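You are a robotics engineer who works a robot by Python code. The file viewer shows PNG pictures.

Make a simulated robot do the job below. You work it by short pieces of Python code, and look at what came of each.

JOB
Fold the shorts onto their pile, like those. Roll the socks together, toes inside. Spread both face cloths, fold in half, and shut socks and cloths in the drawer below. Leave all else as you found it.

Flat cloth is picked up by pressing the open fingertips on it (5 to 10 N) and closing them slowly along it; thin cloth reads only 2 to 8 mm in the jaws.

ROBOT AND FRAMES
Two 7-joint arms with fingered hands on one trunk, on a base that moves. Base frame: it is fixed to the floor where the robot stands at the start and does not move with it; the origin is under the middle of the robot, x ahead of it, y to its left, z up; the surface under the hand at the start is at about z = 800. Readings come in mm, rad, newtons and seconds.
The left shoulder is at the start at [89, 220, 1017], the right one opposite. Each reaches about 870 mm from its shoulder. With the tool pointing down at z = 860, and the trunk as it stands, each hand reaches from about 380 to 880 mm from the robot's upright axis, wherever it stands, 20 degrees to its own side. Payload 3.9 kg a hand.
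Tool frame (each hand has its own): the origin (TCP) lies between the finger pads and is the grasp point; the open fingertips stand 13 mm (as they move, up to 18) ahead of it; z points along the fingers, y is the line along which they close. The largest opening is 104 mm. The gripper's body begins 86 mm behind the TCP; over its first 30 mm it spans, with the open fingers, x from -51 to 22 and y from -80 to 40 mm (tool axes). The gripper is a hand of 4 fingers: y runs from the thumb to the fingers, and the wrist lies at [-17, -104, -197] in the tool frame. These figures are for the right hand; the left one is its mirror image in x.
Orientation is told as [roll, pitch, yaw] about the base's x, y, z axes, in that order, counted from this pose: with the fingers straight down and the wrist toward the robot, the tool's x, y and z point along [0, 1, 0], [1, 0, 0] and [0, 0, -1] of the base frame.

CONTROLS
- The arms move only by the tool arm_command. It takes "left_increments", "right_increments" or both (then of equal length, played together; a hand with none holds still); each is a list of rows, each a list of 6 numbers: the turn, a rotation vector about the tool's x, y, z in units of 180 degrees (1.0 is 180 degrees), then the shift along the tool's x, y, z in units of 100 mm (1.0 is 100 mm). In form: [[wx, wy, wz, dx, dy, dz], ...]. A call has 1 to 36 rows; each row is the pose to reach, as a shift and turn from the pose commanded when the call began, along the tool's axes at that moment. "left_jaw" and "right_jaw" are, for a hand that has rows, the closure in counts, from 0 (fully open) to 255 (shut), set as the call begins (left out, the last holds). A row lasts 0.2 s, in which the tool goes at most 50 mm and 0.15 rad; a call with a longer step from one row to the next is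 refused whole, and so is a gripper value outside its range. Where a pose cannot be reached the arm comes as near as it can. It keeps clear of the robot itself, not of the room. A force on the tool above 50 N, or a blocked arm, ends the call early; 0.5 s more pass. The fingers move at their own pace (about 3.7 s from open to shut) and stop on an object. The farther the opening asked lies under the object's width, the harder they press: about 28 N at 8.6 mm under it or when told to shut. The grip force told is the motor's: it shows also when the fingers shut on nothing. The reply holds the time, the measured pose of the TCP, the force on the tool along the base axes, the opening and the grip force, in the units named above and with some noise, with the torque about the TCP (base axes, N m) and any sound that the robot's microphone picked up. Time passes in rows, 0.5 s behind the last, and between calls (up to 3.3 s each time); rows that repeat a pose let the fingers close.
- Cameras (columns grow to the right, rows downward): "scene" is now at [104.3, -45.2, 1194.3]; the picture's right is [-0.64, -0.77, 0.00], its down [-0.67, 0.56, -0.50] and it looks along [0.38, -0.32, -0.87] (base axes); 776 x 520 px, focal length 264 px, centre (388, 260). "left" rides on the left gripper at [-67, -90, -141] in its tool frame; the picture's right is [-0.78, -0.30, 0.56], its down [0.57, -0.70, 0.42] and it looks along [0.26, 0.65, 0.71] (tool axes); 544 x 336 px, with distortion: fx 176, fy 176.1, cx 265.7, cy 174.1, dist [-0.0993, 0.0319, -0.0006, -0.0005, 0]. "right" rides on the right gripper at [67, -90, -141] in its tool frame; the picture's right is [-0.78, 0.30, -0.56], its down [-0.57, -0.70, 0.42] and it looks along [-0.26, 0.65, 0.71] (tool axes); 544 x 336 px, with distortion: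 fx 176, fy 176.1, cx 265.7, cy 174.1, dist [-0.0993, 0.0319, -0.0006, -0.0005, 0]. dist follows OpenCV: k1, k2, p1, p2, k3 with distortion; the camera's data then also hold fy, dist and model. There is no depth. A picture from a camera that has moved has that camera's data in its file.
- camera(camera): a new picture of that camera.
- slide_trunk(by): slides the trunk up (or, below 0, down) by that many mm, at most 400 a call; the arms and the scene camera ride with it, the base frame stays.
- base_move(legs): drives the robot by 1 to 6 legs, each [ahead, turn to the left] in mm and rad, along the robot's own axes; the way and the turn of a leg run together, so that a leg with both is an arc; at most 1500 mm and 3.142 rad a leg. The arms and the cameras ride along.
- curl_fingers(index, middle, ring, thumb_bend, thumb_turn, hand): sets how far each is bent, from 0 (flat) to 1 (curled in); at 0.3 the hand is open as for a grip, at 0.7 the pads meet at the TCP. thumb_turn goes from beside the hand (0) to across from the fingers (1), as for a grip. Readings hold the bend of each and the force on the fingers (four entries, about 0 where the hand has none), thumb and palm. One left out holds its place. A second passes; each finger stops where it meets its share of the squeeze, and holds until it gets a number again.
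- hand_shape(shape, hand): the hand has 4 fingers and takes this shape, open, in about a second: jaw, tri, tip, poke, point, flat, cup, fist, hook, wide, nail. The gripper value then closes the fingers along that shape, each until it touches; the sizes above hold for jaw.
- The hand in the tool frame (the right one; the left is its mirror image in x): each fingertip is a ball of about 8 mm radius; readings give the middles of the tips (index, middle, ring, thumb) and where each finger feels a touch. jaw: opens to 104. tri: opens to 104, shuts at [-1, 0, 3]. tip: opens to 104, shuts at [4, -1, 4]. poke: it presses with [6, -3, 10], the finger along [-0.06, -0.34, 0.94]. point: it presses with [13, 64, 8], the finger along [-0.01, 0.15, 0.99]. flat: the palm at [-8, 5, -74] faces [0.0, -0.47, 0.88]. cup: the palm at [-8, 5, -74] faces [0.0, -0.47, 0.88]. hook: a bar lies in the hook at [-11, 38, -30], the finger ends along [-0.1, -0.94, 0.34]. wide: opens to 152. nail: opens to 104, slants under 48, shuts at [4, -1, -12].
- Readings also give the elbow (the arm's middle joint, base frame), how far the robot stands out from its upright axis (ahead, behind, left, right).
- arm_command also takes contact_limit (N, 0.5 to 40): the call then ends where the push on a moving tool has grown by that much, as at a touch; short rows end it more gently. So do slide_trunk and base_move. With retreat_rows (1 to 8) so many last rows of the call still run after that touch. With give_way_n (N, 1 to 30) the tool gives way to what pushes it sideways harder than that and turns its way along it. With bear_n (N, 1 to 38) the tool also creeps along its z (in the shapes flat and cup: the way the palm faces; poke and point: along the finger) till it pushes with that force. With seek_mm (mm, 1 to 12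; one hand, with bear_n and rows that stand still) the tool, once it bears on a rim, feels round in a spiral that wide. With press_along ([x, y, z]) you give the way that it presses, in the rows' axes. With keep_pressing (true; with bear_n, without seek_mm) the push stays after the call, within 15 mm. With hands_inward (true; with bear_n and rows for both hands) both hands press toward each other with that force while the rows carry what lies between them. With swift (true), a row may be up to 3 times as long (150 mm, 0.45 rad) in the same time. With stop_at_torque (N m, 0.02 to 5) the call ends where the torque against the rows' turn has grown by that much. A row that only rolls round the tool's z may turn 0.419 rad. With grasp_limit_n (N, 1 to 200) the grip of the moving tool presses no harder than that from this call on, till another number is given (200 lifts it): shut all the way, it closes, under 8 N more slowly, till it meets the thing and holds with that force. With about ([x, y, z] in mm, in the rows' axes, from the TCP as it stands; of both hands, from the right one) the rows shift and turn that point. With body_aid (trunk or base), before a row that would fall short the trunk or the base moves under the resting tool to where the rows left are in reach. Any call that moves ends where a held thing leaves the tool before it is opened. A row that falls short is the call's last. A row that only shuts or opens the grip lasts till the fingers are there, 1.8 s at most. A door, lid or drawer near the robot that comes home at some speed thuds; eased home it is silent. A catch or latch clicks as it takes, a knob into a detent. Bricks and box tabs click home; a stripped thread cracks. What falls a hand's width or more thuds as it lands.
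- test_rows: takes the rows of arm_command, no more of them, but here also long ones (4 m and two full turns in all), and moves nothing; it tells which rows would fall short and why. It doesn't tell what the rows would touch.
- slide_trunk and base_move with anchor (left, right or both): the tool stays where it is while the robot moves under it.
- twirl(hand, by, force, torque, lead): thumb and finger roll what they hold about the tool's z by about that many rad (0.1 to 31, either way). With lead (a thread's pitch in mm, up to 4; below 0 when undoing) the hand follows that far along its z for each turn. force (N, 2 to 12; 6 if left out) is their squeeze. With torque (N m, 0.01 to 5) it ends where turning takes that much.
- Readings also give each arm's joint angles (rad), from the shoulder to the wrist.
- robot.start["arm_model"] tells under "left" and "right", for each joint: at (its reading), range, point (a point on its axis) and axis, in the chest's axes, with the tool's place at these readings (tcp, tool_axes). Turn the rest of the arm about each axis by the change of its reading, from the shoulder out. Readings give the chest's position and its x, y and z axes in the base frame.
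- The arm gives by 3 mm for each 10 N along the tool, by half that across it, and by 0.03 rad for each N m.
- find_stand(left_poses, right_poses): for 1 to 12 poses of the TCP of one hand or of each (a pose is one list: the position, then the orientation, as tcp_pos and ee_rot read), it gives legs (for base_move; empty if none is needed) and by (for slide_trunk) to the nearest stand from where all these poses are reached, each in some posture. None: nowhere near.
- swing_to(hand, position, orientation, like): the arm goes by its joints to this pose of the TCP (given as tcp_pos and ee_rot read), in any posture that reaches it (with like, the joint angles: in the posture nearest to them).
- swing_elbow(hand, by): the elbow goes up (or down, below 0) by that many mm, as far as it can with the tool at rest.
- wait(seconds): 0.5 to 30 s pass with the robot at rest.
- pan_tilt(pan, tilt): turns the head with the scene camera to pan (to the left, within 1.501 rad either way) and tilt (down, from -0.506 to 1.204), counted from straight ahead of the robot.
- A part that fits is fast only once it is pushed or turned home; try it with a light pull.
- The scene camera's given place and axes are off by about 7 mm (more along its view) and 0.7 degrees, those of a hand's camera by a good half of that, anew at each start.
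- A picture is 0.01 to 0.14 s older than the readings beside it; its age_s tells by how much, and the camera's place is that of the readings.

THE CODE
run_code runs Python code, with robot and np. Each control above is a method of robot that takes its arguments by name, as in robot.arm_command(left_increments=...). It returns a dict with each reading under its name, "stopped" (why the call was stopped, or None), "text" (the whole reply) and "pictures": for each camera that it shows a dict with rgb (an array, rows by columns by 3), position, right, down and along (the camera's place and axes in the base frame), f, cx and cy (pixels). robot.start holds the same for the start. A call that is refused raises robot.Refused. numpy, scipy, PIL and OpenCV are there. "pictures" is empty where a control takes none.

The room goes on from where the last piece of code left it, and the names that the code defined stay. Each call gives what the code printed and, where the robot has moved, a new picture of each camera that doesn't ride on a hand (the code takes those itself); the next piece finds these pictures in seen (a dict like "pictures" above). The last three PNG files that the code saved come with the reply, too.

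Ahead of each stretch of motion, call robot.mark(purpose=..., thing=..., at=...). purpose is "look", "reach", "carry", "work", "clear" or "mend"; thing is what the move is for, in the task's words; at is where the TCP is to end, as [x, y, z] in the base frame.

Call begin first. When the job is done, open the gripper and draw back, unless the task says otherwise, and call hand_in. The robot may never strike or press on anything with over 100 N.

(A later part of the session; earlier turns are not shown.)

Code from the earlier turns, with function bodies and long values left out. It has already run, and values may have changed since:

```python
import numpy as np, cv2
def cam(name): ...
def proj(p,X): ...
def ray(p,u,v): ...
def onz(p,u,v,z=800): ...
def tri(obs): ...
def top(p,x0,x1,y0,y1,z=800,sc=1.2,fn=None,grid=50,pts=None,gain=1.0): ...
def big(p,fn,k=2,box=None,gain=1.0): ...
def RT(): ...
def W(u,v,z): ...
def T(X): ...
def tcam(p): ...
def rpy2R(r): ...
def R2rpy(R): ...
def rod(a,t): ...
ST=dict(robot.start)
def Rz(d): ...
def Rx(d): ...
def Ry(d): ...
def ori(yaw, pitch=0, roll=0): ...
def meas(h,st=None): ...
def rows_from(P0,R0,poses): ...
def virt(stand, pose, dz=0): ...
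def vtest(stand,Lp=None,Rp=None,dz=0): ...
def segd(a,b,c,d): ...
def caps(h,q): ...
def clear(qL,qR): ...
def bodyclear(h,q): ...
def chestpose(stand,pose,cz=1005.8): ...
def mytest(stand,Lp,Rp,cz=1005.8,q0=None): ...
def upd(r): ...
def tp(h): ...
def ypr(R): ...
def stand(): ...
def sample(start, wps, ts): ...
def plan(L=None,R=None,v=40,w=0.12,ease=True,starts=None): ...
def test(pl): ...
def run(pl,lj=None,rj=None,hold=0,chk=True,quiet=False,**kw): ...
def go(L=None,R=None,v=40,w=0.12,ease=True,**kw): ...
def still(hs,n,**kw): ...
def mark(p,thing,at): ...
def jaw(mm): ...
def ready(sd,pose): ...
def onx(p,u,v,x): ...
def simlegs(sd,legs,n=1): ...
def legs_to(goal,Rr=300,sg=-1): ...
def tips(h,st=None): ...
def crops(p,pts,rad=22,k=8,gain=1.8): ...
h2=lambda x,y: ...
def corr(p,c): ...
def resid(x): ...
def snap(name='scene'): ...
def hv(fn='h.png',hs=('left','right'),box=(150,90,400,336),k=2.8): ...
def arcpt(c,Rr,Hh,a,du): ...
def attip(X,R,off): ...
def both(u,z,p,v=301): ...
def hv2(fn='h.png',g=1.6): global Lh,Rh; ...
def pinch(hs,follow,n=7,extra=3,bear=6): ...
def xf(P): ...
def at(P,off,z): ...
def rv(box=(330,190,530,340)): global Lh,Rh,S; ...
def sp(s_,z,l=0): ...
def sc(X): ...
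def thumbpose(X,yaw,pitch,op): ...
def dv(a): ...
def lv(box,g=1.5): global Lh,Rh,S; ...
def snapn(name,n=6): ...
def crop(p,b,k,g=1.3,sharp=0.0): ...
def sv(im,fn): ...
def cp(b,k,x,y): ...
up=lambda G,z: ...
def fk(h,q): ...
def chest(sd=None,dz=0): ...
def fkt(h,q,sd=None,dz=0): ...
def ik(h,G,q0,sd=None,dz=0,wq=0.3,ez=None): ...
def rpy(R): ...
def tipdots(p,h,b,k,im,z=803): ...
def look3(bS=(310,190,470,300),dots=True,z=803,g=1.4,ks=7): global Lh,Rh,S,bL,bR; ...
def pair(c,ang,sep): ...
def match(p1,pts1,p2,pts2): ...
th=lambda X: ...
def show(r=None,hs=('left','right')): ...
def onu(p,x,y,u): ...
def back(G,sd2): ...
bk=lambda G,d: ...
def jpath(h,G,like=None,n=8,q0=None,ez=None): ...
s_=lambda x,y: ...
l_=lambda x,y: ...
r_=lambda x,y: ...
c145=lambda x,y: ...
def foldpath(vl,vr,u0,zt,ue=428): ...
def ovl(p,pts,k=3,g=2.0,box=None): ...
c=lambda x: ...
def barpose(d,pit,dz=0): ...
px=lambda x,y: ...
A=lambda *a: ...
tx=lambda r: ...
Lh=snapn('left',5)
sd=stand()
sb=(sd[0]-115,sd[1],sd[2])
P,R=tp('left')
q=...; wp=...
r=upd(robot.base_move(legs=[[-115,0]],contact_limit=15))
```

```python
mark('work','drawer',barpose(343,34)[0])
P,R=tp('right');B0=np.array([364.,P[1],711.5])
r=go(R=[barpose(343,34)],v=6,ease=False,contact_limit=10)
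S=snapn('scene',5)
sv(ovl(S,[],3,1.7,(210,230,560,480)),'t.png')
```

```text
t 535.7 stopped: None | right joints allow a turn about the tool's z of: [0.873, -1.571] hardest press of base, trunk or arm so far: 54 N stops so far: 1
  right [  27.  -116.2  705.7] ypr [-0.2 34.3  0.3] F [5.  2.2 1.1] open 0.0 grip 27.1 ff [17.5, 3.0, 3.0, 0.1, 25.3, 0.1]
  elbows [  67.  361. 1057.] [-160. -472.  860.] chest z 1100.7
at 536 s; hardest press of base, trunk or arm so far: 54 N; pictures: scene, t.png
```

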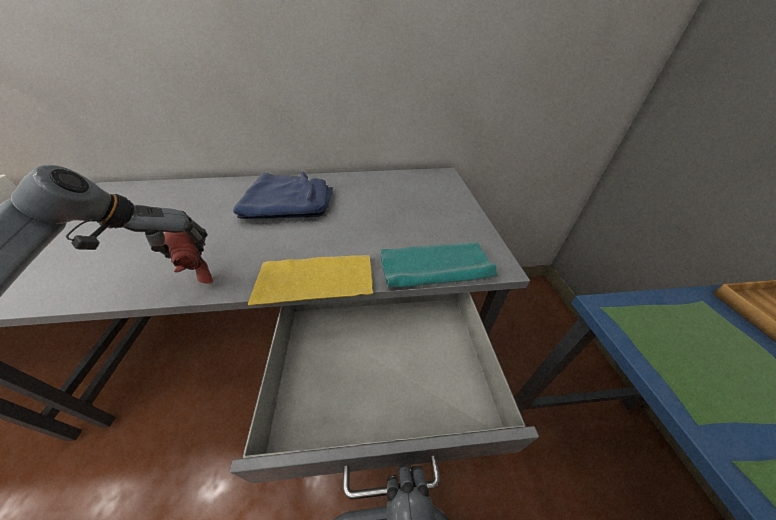

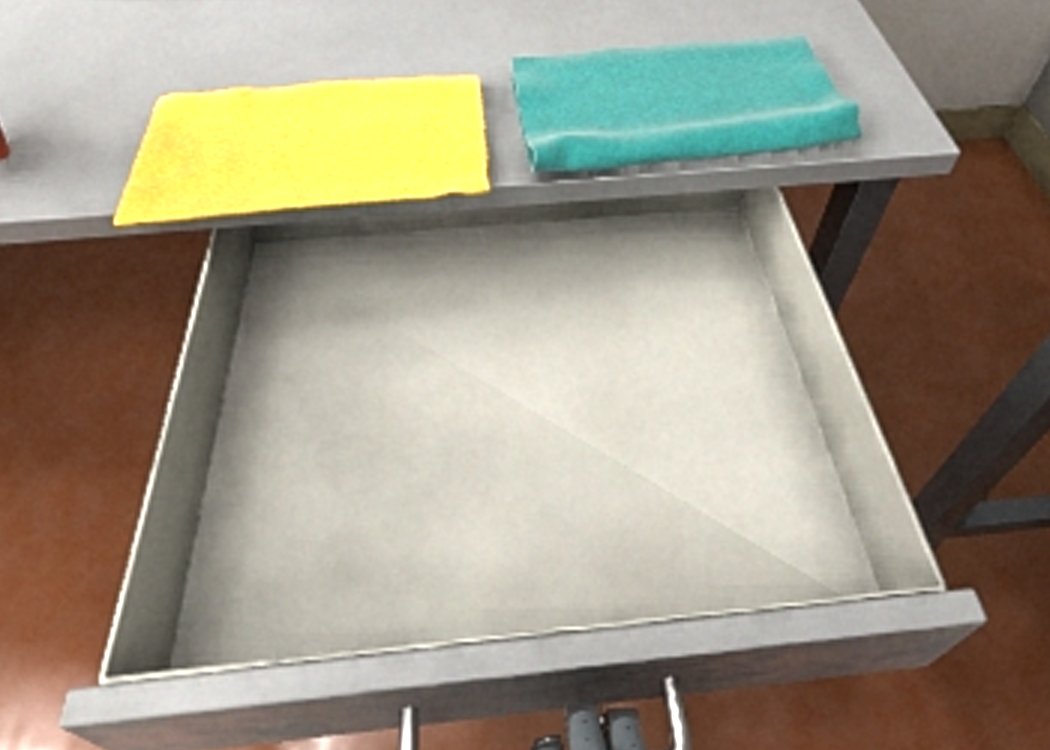

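```python
px=lambda x,y:(210+x/3-.5,230+y/3-.5)
for nm,xy in dict(inFL=(106,679),inFR=(940,586),wallL=(216,232),wallR=(777,188),faceTL=(62,724),faceTR=(985,620)).items(): print(nm,[onz(S,*px(*xy),z).round() for z in (755,765)])
for nm,xy in dict(flL1=(172,664),BL=(252,243),flR1=(878,588),BR=(743,206)).items(): print(nm,[onz(S,*px(*xy),z).round() for z in (660,670,680)])
sd=stand()
for dz in (0,60,110):
  for yw in (-20,-35):
    P,R=tp('left')
    d=A(np.cos(np.radians(yw)),np.sin(np.radians(yw)),0);E=A(300,52,0)
    wp=[(P+[0,0,dz],R),(A(370,190,915),ori(-50,3,5)),(E-d*75+[0,0,870],ori(yw,3)),(E-d*80+[0,0,760],ori(yw,3)),(E-d*40+[0,0,725],ori(yw,3)),(E+[0,0,688],ori(yw,0)),
        (E+[0,0,790],ori(yw,5)),(A(320,130,850),ori(-8,40)),(A(387,160,805),ori(-4,55)),(A(400,120,900),ori(-4,30)),(A(380,0,960),ori(-4,15)),(A(360,-70,900),ori(-4,10)),(A(365,-70,820),ori(-4,10)),(A(280,-70,770),ori(-4,10)),(A(180,-70,690),ori(-4,15))]
    print(dz,yw,tx(vtest(sd,Lp=wp,dz=dz)))
```

```text
inFL [array([ 89., 136., 755.]), array([ 87., 132., 765.])]
inFR [array([  85., -362.,  755.]), array([  83., -357.,  765.])]
wallL [array([408., 135., 755.]), array([400., 130., 765.])]
wallR [array([ 407., -366.,  755.]), array([ 399., -361.,  765.])]
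faceTL [array([ 70., 154., 755.]), array([ 68., 149., 765.])]
faceTR [array([  66., -380.,  755.]), array([  64., -375.,  765.])]
flL1 [array([116., 134., 660.]), array([113., 130., 670.]), array([111., 127., 680.])]
BL [array([468., 136., 660.]), array([460., 132., 670.]), array([452., 129., 680.])]
flR1 [array([ 111., -362.,  660.]), array([ 108., -358.,  670.]), array([ 106., -354.,  680.])]
BR [array([ 464., -368.,  660.]), array([ 456., -364.,  670.]), array([ 448., -360.,  680.])]
0 -20 left hand would fall short: row 11, 12, 13, 14, 15 (row 11: joint 5, 7 at its end (1 is at the shoulder); short by 115.0 mm and 0.227 rad; another posture of the arm reaches the last pose; with body_aid the robot looks for a place from which the rows are in reach)
0 -35 left hand would fall short: row 11, 12, 13, 14, 15 (row 11: joint 5, 7 at its end (1 is at the shoulder); short by 115.0 mm and 0.227 rad; another posture of the arm reaches the last pose; with body_aid the robot looks for a place from which the rows are in reach)
60 -20 left hand would fall short: row 11, 12, 13, 14, 15 (row 11: joint 5, 7 at its end (1 is at the shoulder); short by 111.0 mm and 0.209 rad; another posture of the arm reaches the last pose; with body_aid the robot looks for a place from which the rows are in reach)
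60 -35 left hand would fall short: row 11, 12, 13, 14, 15 (row 11: joint 5, 7 at its end (1 is at the shoulder); short by 111.0 mm and 0.209 rad; another posture of the arm reaches the last pose; with body_aid the robot looks for a place from which the rows are in reach)
110 -20 every row is in reach
110 -35 every row is in reach
at 536 s; hardest press of base, trunk or arm so far: 54 N; pictures: scene
```

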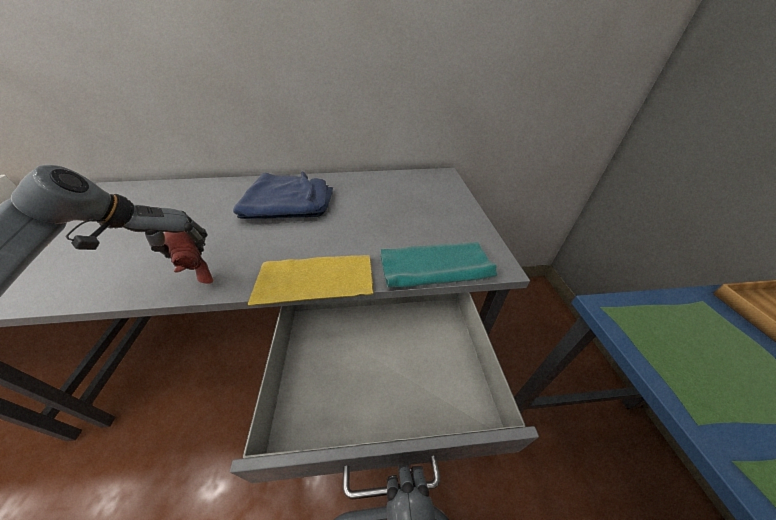

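```python
P,R=tp('right')
mark('clear','drawer handle',P+[-8,0,125])
pl={'right':[(P,R)]*5+[(P+[-3,0,3],ori(0,33)),(P+[-7,0,9],ori(0,31)),(P+[-8,0,15],ori(0,30))]}
print(test(pl))
run(pl,rj=jaw(38))
print(tips('right'))
Rh=snapn('right',3);sv(ovl(Rh,[],2,2.0),'h.png')
```

```text
every row is in reach
t 539.4 stopped: None | right joints allow a turn about the tool's z of: [0.698, -1.222] hardest press of base, trunk or arm so far: 54 N stops so far: 1
  right [  16.9 -116.5  723. ] ypr [-0.  29.5 -0.1] F [ 1.  -0.5  1.2] open 38.0 grip 0.1 ff [0.0, 0.0, 0.0, 0.1, 0.1, 0.0]
  elbows [  67.  360. 1057.] [-170. -474.  864.] chest z 1100.6
[[  42.1 -107.1  732.7]
 [  42.  -128.   732.7]
 [  40.3 -148.4  735.4]
 [  -5.9 -115.6  706.7]]
at 539 s; hardest press of base, trunk or arm so far: 54 N; pictures: scene, h.png
```

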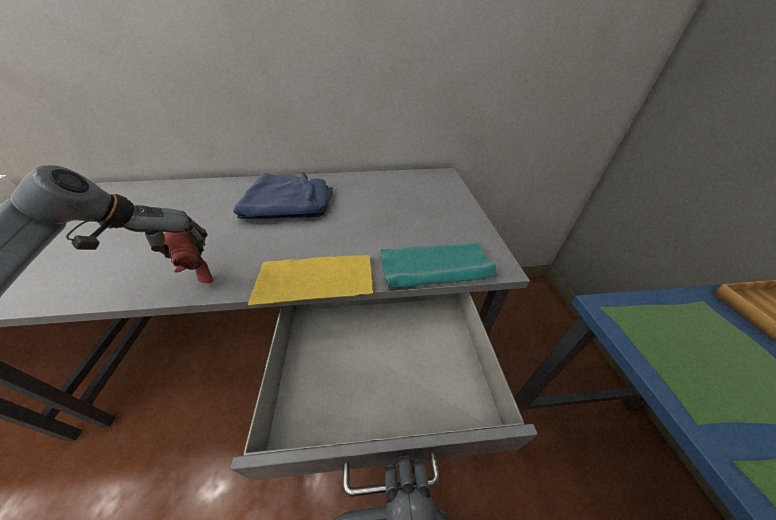

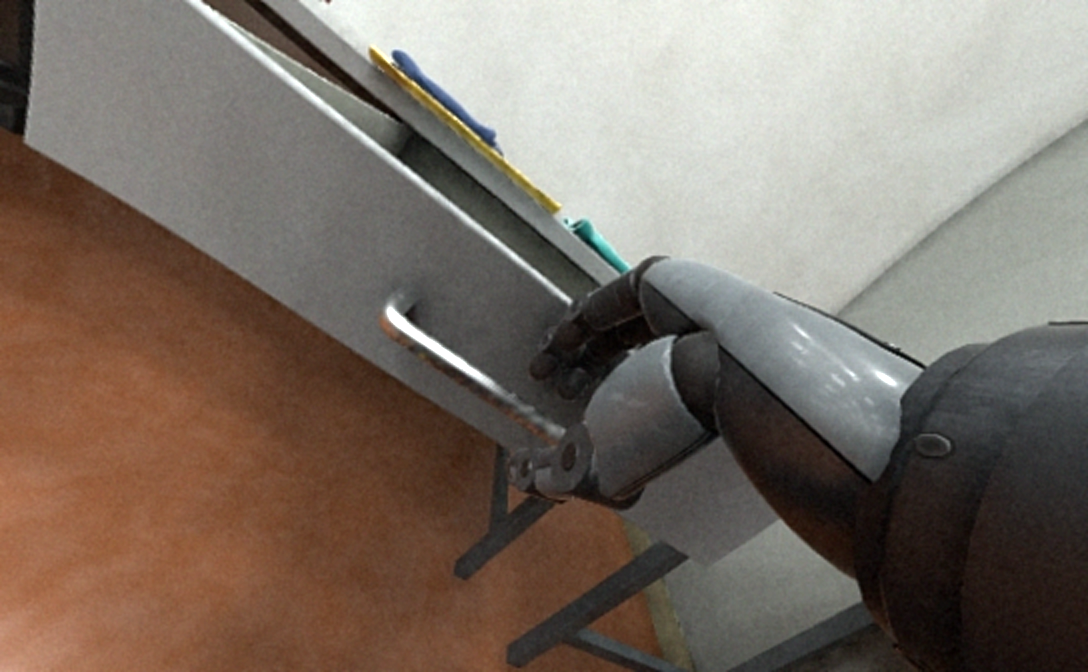

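```python
r=upd(robot.slide_trunk(by=115));show(r)
mark('carry','socks',(300,52,690))
yw=-22;d=A(np.cos(np.radians(yw)),np.sin(np.radians(yw)),0);E=A(300,50,0)
Lw=[(A(345,170,925),ori(-45,3,5)),(E-d*75+[0,0,870],ori(yw-4,3,2)),(E-d*80+[0,0,785],ori(yw,3))]
Rw=[(A(110,-135,860),ori(3,28)),(A(210,-150,865),ori(8,25)),(A(260,-150,865),ori(10,25))]
pl=plan(L=Lw,R=Rw,v=30);print(test(pl))
run(pl)
print(np.round(ST['left_joint angles'],2),np.round(ST['right_joint angles'],2))
hv2()
S=snapn('scene',5)
sv(ovl(S,[],4,1.7,(210,300,480,500)),'t.png')
```

```text
t 541.4 stopped: None | hardest press of base, trunk or arm so far: 54 N stops so far: 1
  left [ 478.2  320.8 1016.6] ypr [-58.    0.1  10.8] F [-0.4  0.4 -0.4] open 23.2 grip 0.6 ff [0.0, 0.0, 0.1, 0.0, 0.1, 0.0]
  right [  17.1 -116.3  837.3] ypr [-0.  29.6 -0.1] F [ 0.8 -0.5  0.9] open 38.0 grip 0.0 ff [0.1, 0.0, 0.0, 0.0, 0.0, 0.0]
  elbows [  67.  360. 1172.] [-168. -475.  979.] chest z 1215.9
every row is in reach
t 545.5 stopped: None | left joints allow a turn about the tool's z of: [5.76, -0.175] right joints allow a turn about the tool's z of: [1.745, -3.84] hardest press of base, trunk or arm so far: 54 N stops so far: 1
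  left [225.5  80.1 785.5] ypr [-22.1   3.1   0.2] F [-0.2  0.  -0.6] open 23.2 grip 0.3 ff [0.1, 0.0, 0.1, 0.0, 0.0, 0.0]
  right [ 259.7 -149.7  866.2] ypr [10.2 25.  -0.3] F [ 0.6 -0.3  1.2] open 38.0 grip 0.0 ff [0.0, 0.0, 0.0, 0.1, 0.1, 0.0]
  elbows [-212.  207.  950.] [ -39. -517. 1022.] chest z 1215.7
[-0.4  0.3 -0.   2.1 -2.6  1.   2.8] [ 0.2  0.9 -1.2  2.2 -0.6 -1.1  1.5]
at 546 s; hardest press of base, trunk or arm so far: 54 N; pictures: scene, h.png, t.png
```

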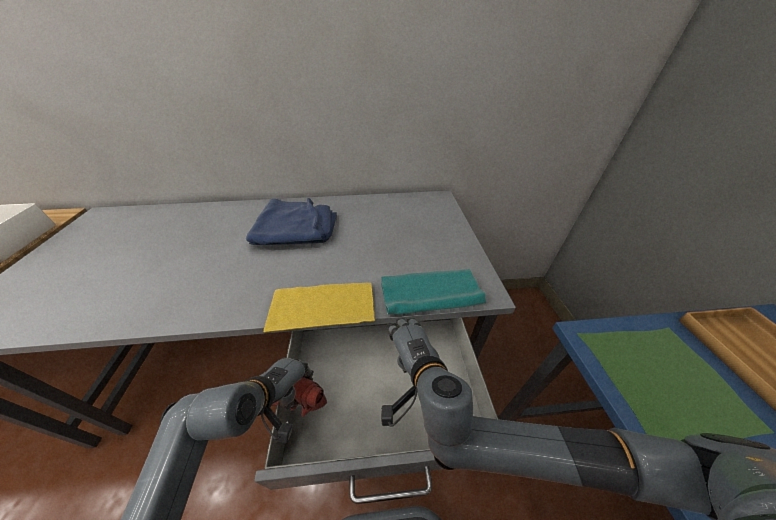

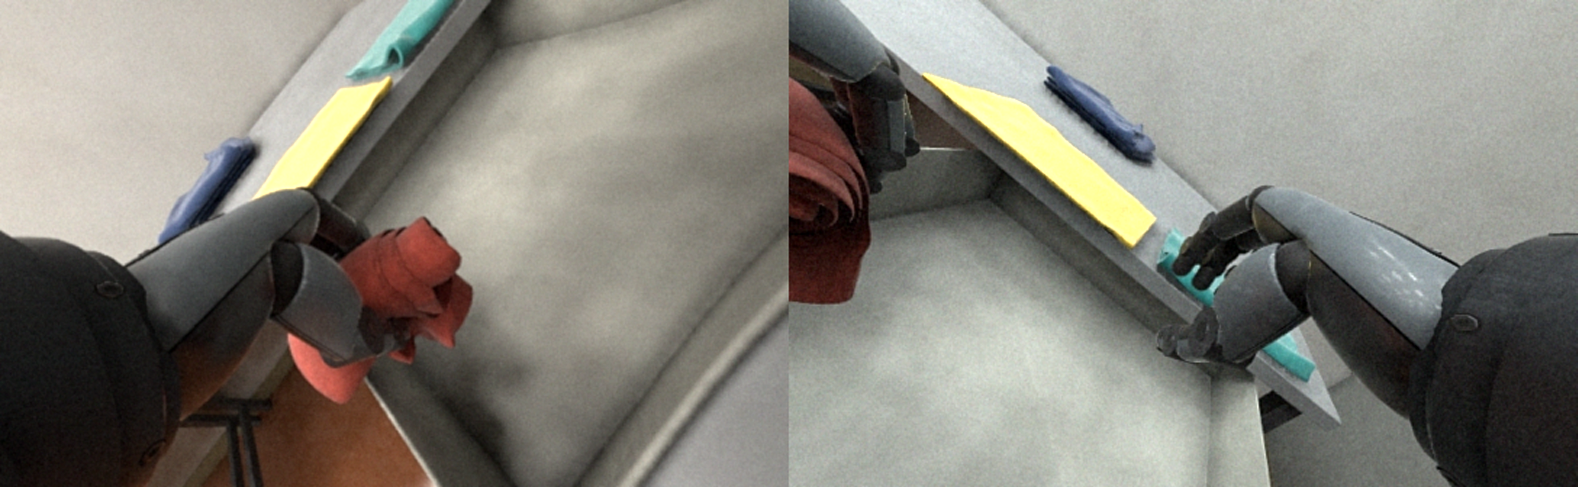

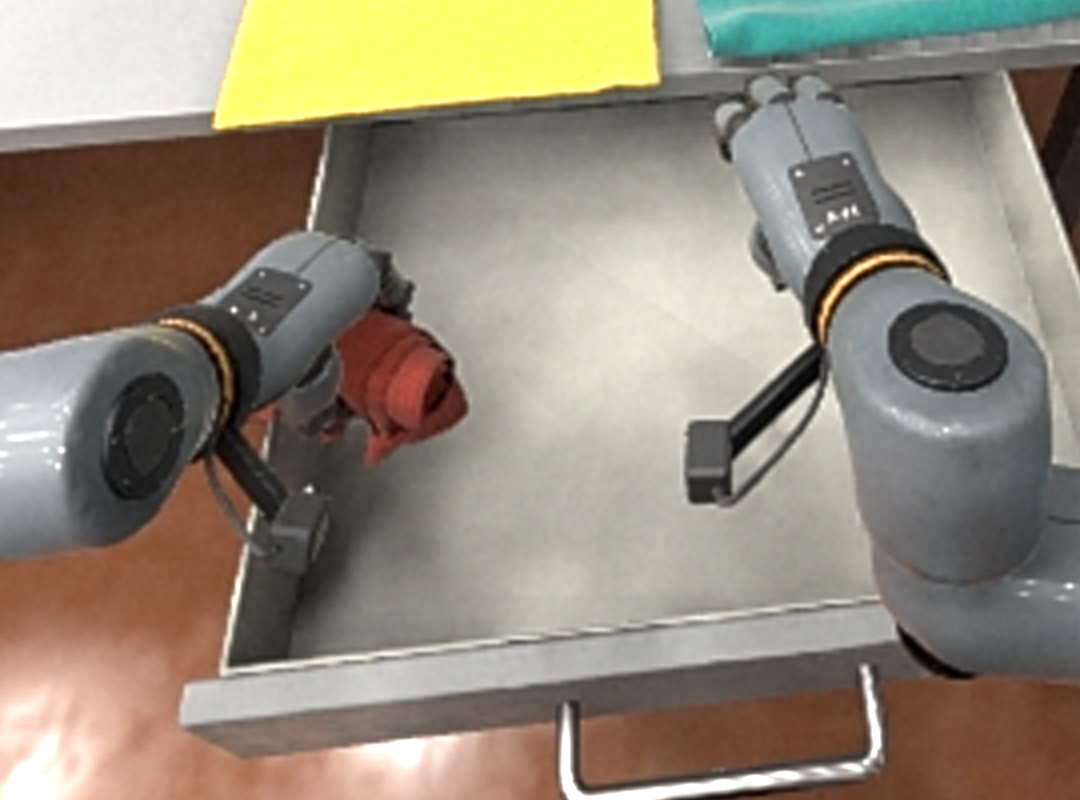

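```python
Lw=[(A(203,42,778),ori(-22,3,8)),(A(205,40,752),ori(-22,3,11)),(A(240,38,738),ori(-22,2,12)),(A(280,35,712),ori(-22,1,12)),(A(300,33,692),ori(-22,0,12))]
pl=plan(L=Lw,v=12);print(test(pl))
run(pl)
print(np.round(ST['left_joint angles'],2))
Lh=snapn('left',5);Rh=snapn('right',5);S=snapn('scene',5)
sv(ovl(Lh,[],4,2.0,(170,90,400,300)),'h.png');sv(ovl(Rh,[],4,2.0,(0,60,240,270)),'u.png')
sv(ovl(S,[],8,1.8,(250,320,380,430)),'t.png')
```

```text
left hand would fall short: row 4, 5, 6, 7, 8, 9, 10, 11, 12, 13, 14, 15, 16, 17 (row 4: joint 5, 7 at its end (1 is at the shoulder); short by 4.0 mm and 0.017 rad; another posture of the arm reaches the last pose; with body_aid the robot looks for a place from which the rows are in reach)
Traceback (most recent call last):
  File "code199", line 3, in <module>
    run(pl)
    ~~~^^^^
  File "code8", line 60, in run
    if 'every row is in reach' not in t: raise RuntimeError(t)
                                         ^^^^^^^^^^^^^^^^^^^^^
RuntimeError: left hand would fall short: row 4, 5, 6, 7, 8, 9, 10, 11, 12, 13, 14, 15, 16, 17 (row 4: joint 5, 7 at its end (1 is at the shoulder); short by 4.0 mm and 0.017 rad; another posture of the arm reaches the last pose; with body_aid the robot looks for a place from which the rows are in reach)
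at 546 s; hardest press of base, trunk or arm so far: 54 N; pictures: scene
```

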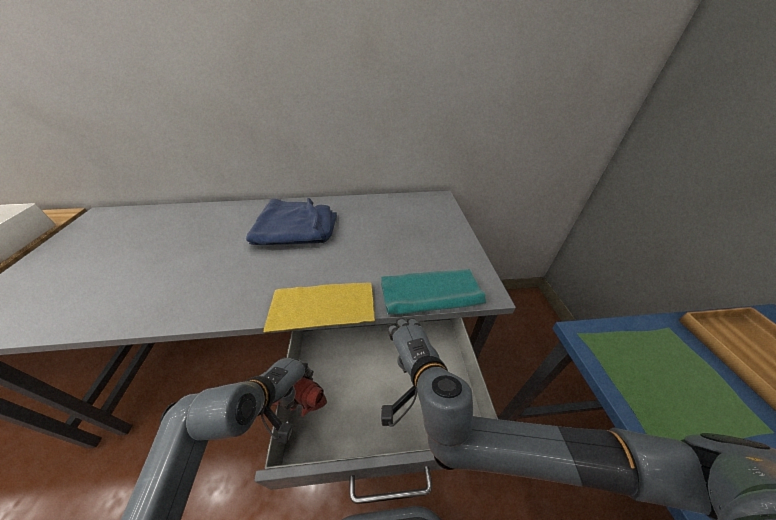

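```python
for yw in (-30,-38,-45,-55):
  for rl in (0,6,12):
    d=A(np.cos(np.radians(yw)),np.sin(np.radians(yw)),0)
    Lw=[(A(205,48,778),ori((yw-22)/2,3,rl*.6)),(A(207,48,752),ori(yw,3,rl)),(A(240,42,738),ori(yw,2,rl)),(A(280,35,712),ori(yw,1,rl)),(A(300,32,692),ori(yw,0,rl))]
    print(yw,rl,test(plan(L=Lw,v=12))[:150])
q=np.array(ST['left_joint angles']);G=tp('left')
for ez in range(960,1300,30):
    q,e,pts,m=ik('left',G,q,ez=ez);print(ez,np.round(q,2).tolist(),round(e,1),pts[3].round())
```

```text
-30 0 every row is in reach
-30 6 every row is in reach
-30 12 left hand would fall short: row 8 (row 8: joint 5 at its end (1 is at the shoulder); short by 6.0 mm and 0.017 rad; another posture of the arm reaches
-38 0 every row is in reach
-38 6 every row is in reach
-38 12 every row is in reach
-45 0 every row is in reach
-45 6 every row is in reach
-45 12 every row is in reach
-55 0 every row is in reach
-55 6 every row is in reach
-55 12 every row is in reach
960 [-0.37, 0.42, -0.09, 2.1, -2.6, 0.99, 2.88] 0.0 [-202.  244.  960.]
990 [-0.34, 0.55, -0.14, 2.1, -2.58, 0.95, 3.0] 0.7 [-191.  277.  973.]
1020 [-0.34, 0.55, -0.14, 2.09, -2.57, 0.94, 3.0] 1.8 [-191.  279.  975.]
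1050 [-0.34, 0.56, -0.14, 2.09, -2.56, 0.93, 3.0] 3.0 [-191.  281.  976.]
1080 [-0.34, 0.57, -0.14, 2.09, -2.56, 0.93, 3.0] 4.3 [-191.  283.  977.]
1110 [-0.34, 0.58, -0.14, 2.09, -2.55, 0.92, 3.0] 5.6 [-191.  285.  978.]
1140 [-0.34, 0.59, -0.14, 2.09, -2.54, 0.91, 3.0] 6.9 [-191.  288.  980.]
1170 [-0.34, 0.6, -0.15, 2.09, -2.53, 0.91, 3.0] 8.3 [-191.  290.  981.]
1200 [-0.34, 0.61, -0.15, 2.09, -2.52, 0.9, 3.0] 9.8 [-190.  292.  983.]
1230 [-0.34, 0.62, -0.15, 2.09, -2.51, 0.89, 3.0] 11.3 [-190.  295.  985.]
1260 [-0.34, 0.63, -0.15, 2.08, -2.5, 0.88, 3.0] 12.9 [-190.  298.  987.]
1290 [-0.34, 0.64, -0.15, 2.08, -2.49, 0.87, 3.0] 14.6 [-190.  301.  989.]
at 546 s; hardest press of base, trunk or arm so far: 54 N; pictures: scene
```

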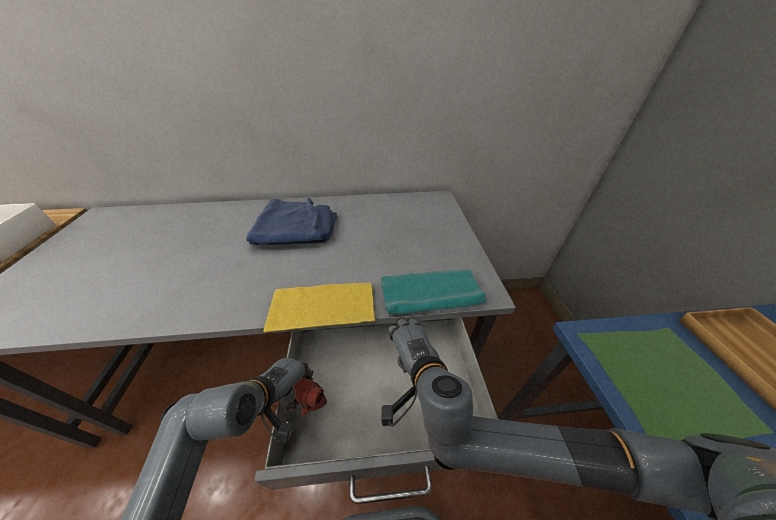

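```python
yw=-38;rl=10
Lw=[(A(200,46,778),ori(-31,3,6)),(A(198,44,755),ori(yw,3,rl)),(A(240,36,739),ori(yw,2,rl)),(A(283,30,712),ori(yw,1,rl)),(A(305,28,692),ori(yw,0,rl))]
pl=plan(L=Lw,v=13);print(test(pl))
run(pl)
print(np.round(ST['left_joint angles'],2))
Lh=snapn('left',5);Rh=snapn('right',5);S=snapn('scene',5)
sv(ovl(Lh,[],4,2.0,(170,90,400,300)),'h.png');sv(ovl(Rh,[],4,2.0,(0,60,240,270)),'u.png')
sv(ovl(S,[],8,1.8,(260,320,390,430)),'t.png')
```

```text
every row is in reach
t 549.8 stopped: None | left joints allow a turn about the tool's z of: [3.491, 0.0] hardest press of base, trunk or arm so far: 54 N stops so far: 1
  left [305.4  27.7 692.4] ypr [-38.    0.    9.9] F [-0.5  0.6 -0.1] open 23.2 grip 0.6 ff [0.0, 0.0, 0.1, 0.0, 0.1, 0.1]
  elbows [-109.  198.  933.] [ -39. -516. 1022.] chest z 1216.1
[-0.1  0.2 -0.2  1.6 -2.7  0.8  2.5]
at 550 s; hardest press of base, trunk or arm so far: 54 N; pictures: scene, h.png, u.png, t.png
```

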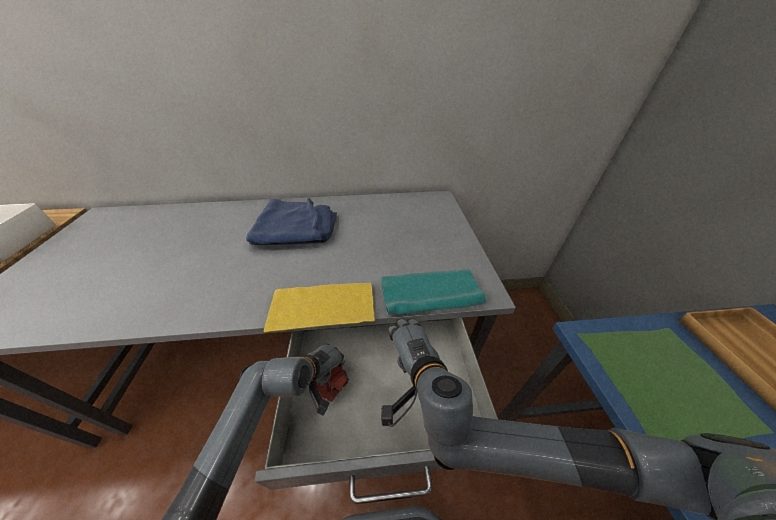

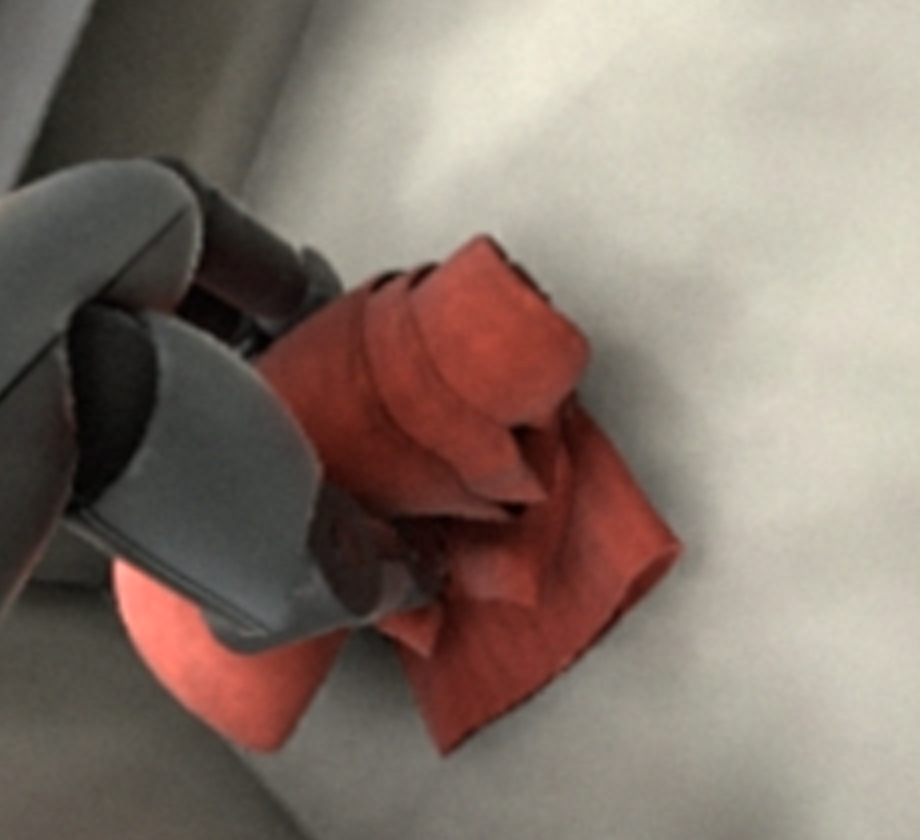

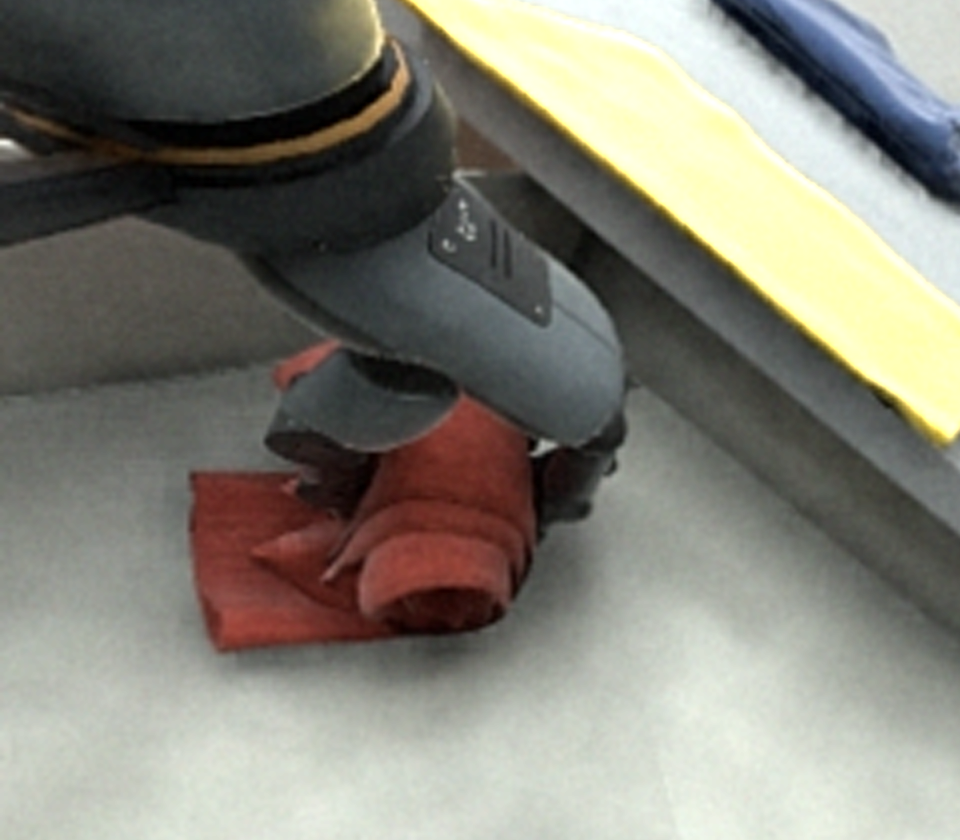

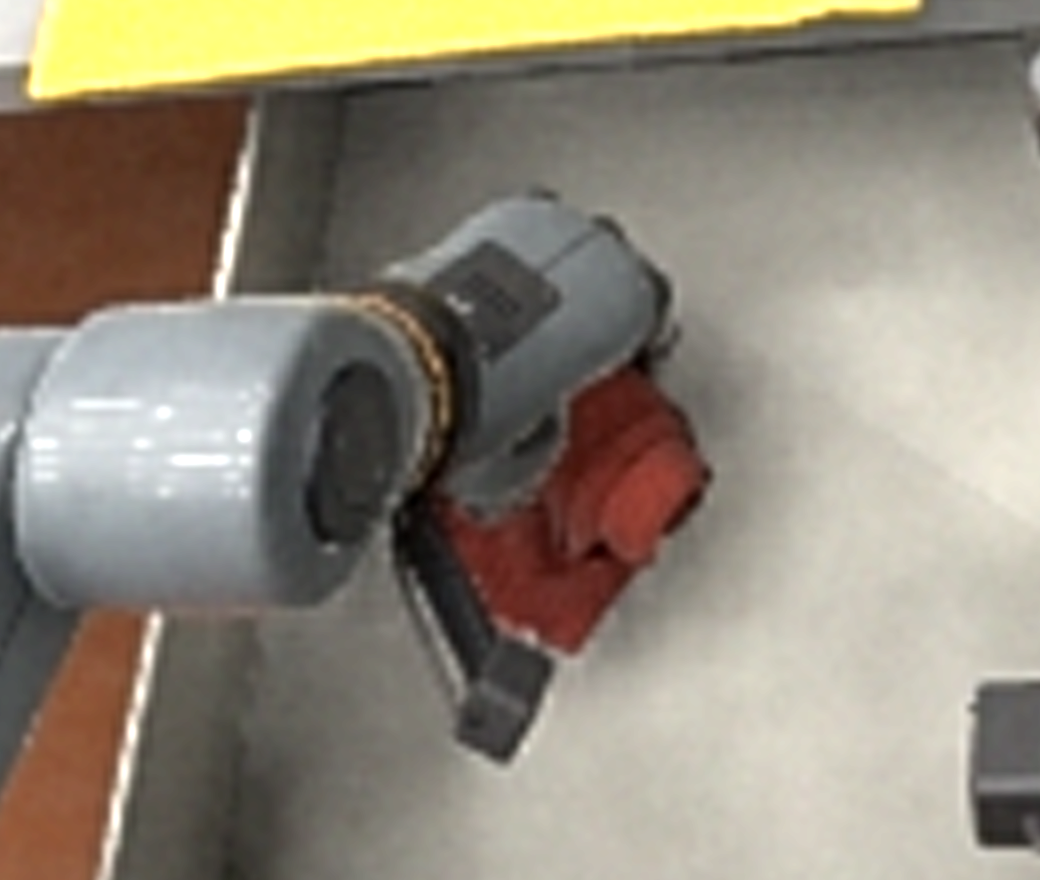

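```python
print(tri([(Lh,340,226.5),(Rh,54,222),(S,331.4,401.4)]))
print(tri([(Lh,170+443/4-.5,90+755/4-.5),(Rh,191/4-.5,60+472/4-.5)]))
print(tips('left'))
yw=-38;d=A(np.cos(np.radians(yw)),np.sin(np.radians(yw)),0)
P,R=tp('left')
rel=[(P-d*a+[0,0,z],ori(yw,p_,10)) for a,z,p_ in((0,-3,0),(3,-4,0),(6,-4,-1),(9,-4,-1),(12,-3,-2),(15,-3,-2),(18,-2,-3),(21,-1,-3),(24,0,-4),(27,2,-4),(30,5,-4),(34,12,-4),(39,22,-4),(44,36,-3),(47,54,-2),(48,74,0),(48,92,0))]
print(test({'left':rel}))
```

```text
(array([222.7,  17.7, 701.5]), [4.052158976985041, 5.31330951332839, 2.9698718000975393])
(array([231.1,  50. , 736.3]), [1.7802353896352487, 1.780235389635276])
[[314.3  11.2 687.6]
 [328.2  25.  691.3]
 [333.7  43.7 696.2]
 [288.4  42.1 689. ]]
every row is in reach
at 550 s; hardest press of base, trunk or arm so far: 54 N; pictures: scene
```

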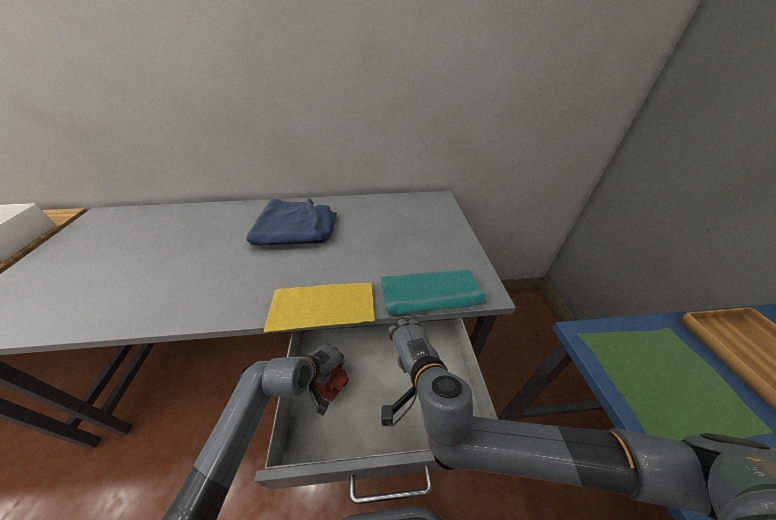

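```python
mark('clear','socks',rel[-1][0])
run({'left':rel},lj=jaw(86))
Lh=snapn('left',5);Rh=snapn('right',5);S=snapn('scene',5)
sv(ovl(Lh,[],4,2.0,(200,110,430,320)),'h.png');sv(ovl(Rh,[],4,2.0,(0,60,240,270)),'u.png')
sv(ovl(S,[],8,1.8,(260,320,390,430)),'t.png')
```

```text
t 553.9 stopped: None | left joints allow a turn about the tool's z of: [6.283, -0.175] hardest press of base, trunk or arm so far: 54 N stops so far: 1
  left [267.7  58.  784.1] ypr [-38.   -0.2  10.1] F [-0.   0.4 -0.1] open 84.1 grip 0.0 ff [0.0, 0.0, 0.1, 0.1, 0.0, 0.0]
  elbows [-148.  227.  942.] [ -39. -517. 1022.] chest z 1216.0
at 554 s; hardest press of base, trunk or arm so far: 54 N; pictures: scene, h.png, u.png, t.png
```

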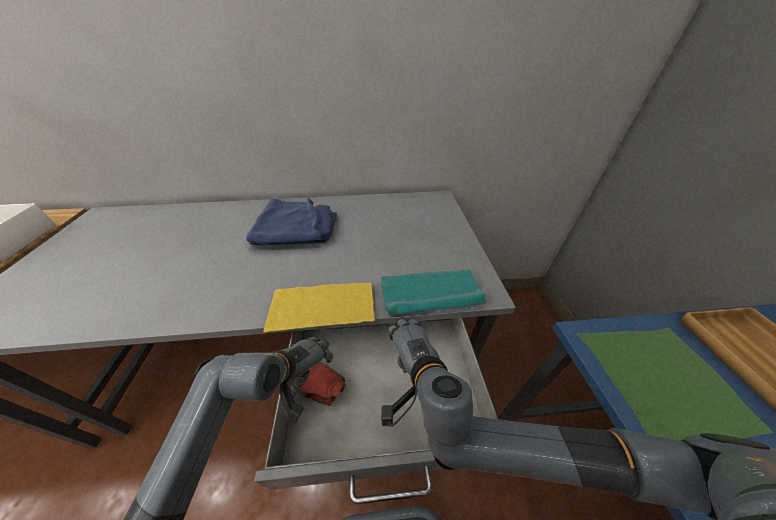

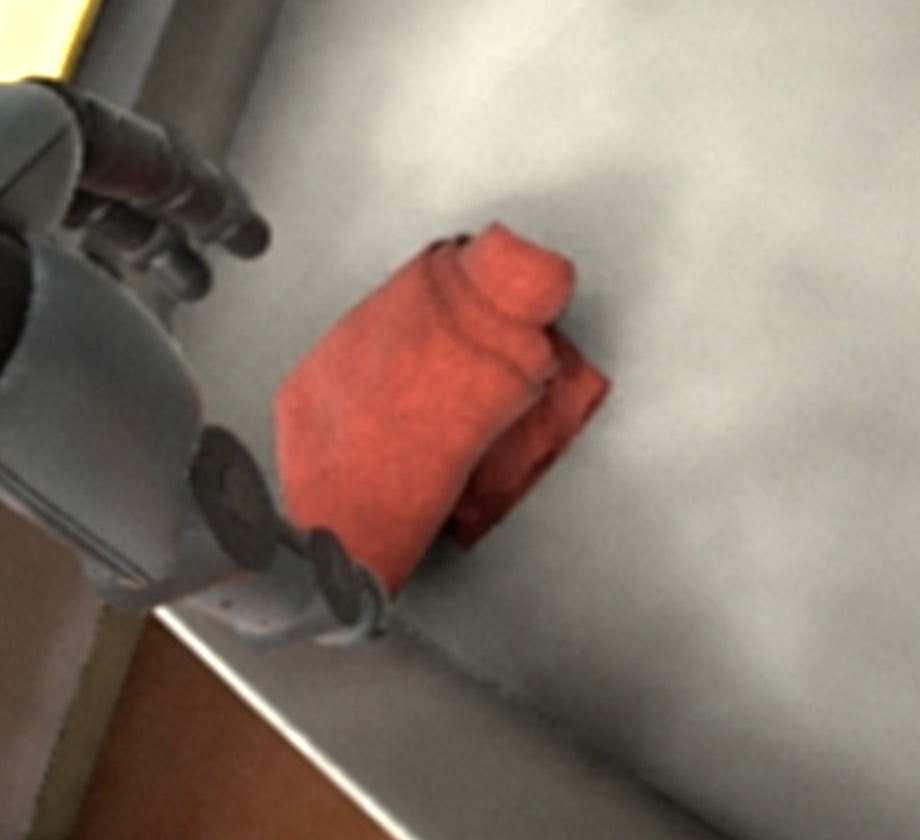

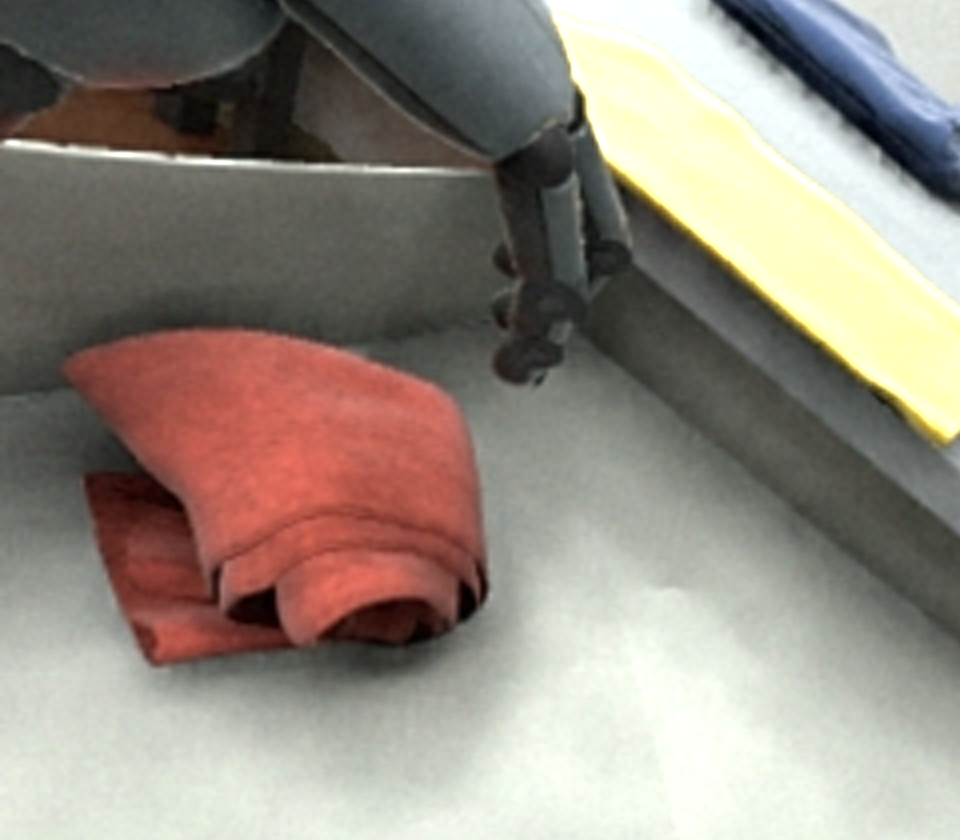

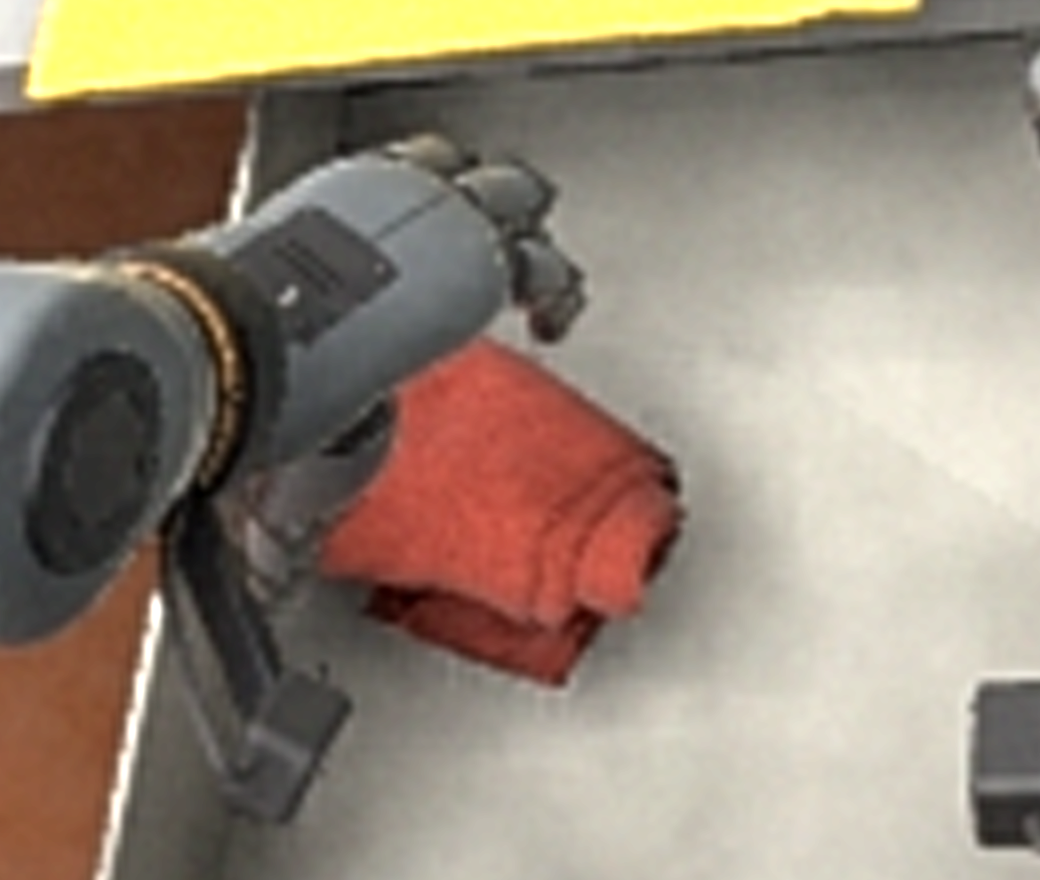

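```python
G0=(A(285,95,875),ori(-30,15,5));G1=(A(335,160,850),ori(-4,52))
q0,e,pts,m=ik('left',G0,ST['left_joint angles']);print('q0',np.round(q0,2).tolist(),e,test(plan(L=[G0],v=30))[:100])
for like in ([0.3,0.6,-0.6,1.7,0.5,-0.5,0.0],[0.6,1.0,-1.0,1.8,0.3,-0.6,0.8],[0.6,1.1,-1.3,1.7,-0.6,-0.8,1.8],[0.2,0.5,-0.5,1.7,-1.0,-0.5,1.5]):
    q1,e,pts,m=ik('left',G1,like);print('like',like,'->',np.round(q1,2).tolist(),round(e,1),pts[3].round())
    tr=[]
    for t in np.linspace(0,1,7):
        P,R,pp=fkt('left',q0+(q1-q0)*t);tr.append((P.round().astype(int).tolist(),(P+R@A(-67,-90,-141)).round().astype(int).tolist()))
    print('   ',tr)
    q=q1;o=[]
    for G in [(A(387,160,805),ori(-4,55)),(A(400,120,900),ori(-4,30)),(A(380,0,960),ori(-4,15)),(A(360,-80,900),ori(-4,10)),(A(365,-80,820),ori(-4,10)),(A(280,-80,770),ori(-4,10)),(A(180,-80,690),ori(-4,15)),(A(300,-120,850),ori(-4,20)),(A(420,-170,814),ori(-4,25))]:
        q,e,pts,m=ik('left',G,q);o.append((round(m,2),round(e)))
    print('   ',o,np.round(q,2).tolist())
```

```text
q0 [-0.27, 0.34, 0.08, 2.13, -2.4, 1.02, 2.59] 0.0002080400693531246 every row is in reach
like [0.3, 0.6, -0.6, 1.7, 0.5, -0.5, 0.0] -> [-0.45, 0.12, -0.17, 1.98, 0.29, 0.02, -0.23] 0.0 [-225.  156.  945.]
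    [([285, 95, 875], [140, 87, 982]), ([287, 41, 935], [124, 88, 993]), ([299, 38, 997], [128, 94, 996]), ([319, 78, 1030], [146, 105, 989]), ([339, 134, 1010], [165, 117, 965]), ([346, 170, 941], [174, 121, 920]), ([335, 160, 850], [164, 105, 866])]
    [(0.55, 0), (0.35, 0), (0.13, 0), (0.08, 0), (0.13, 0), (0.22, 0), (0.42, 0), (0.22, 0), (0.16, 0)] [0.19, -0.24, -0.58, 1.24, -0.96, -0.73, 1.03]
like [0.6, 1.0, -1.0, 1.8, 0.3, -0.6, 0.8] -> [0.31, 1.25, -1.28, 1.78, -1.31, -1.03, 2.54] 0.0 [ -46.  395. 1111.]
    [([285, 95, 875], [140, 87, 982]), ([310, 7, 912], [148, 37, 983]), ([310, -50, 930], [144, 2, 976]), ([308, -66, 926], [139, -12, 959]), ([314, -37, 902], [140, -2, 931]), ([328, 39, 870], [150, 35, 898]), ([335, 160, 850], [164, 105, 866])]
    [(0.32, 0), (0.52, 0), (0.32, 0), (0.48, 0), (0.68, 0), (0.61, 0), (0.64, 0), (0.54, 0), (0.77, 0)] [0.99, 0.37, -1.64, 1.4, -0.16, -1.15, 1.92]
like [0.6, 1.1, -1.3, 1.7, -0.6, -0.8, 1.8] -> [0.41, 1.27, -1.41, 1.78, -1.27, -1.08, 2.56] 0.0 [ -32.  395. 1121.]
    [([285, 95, 875], [140, 87, 982]), ([310, -4, 917], [147, 31, 987]), ([306, -67, 937], [141, -9, 981]), ([300, -86, 932], [134, -25, 963]), ([307, -55, 904], [135, -14, 934]), ([324, 28, 869], [146, 29, 898]), ([335, 160, 850], [164, 105, 866])]
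    [(0.31, 0), (0.52, 0), (0.32, 0), (0.48, 0), (0.68, 0), (0.6, 0), (0.61, 0), (0.53, 0), (0.77, 0)] [1.03, 0.37, -1.69, 1.41, -0.12, -1.15, 1.96]
like [0.2, 0.5, -0.5, 1.7, -1.0, -0.5, 1.5] -> [-0.13, 1.02, -0.67, 1.75, -1.59, -0.7, 2.48] 0.0 [-129.  369. 1048.]
    [([285, 95, 875], [140, 87, 982]), ([308, 58, 887], [148, 68, 970]), ([320, 36, 894], [152, 54, 955]), ([329, 33, 893], [155, 48, 938]), ([335, 52, 883], [158, 53, 917]), ([338, 95, 867], [161, 71, 892]), ([335, 160, 850], [164, 105, 866])]
    [(0.32, 0), (0.52, 0), (0.33, 0), (0.51, 0), (0.7, 0), (0.63, 0), (0.71, 0), (0.56, 0), (0.74, 0)] [0.84, 0.33, -1.47, 1.38, -0.27, -1.12, 1.77]
at 554 s; hardest press of base, trunk or arm so far: 54 N; pictures: scene
```

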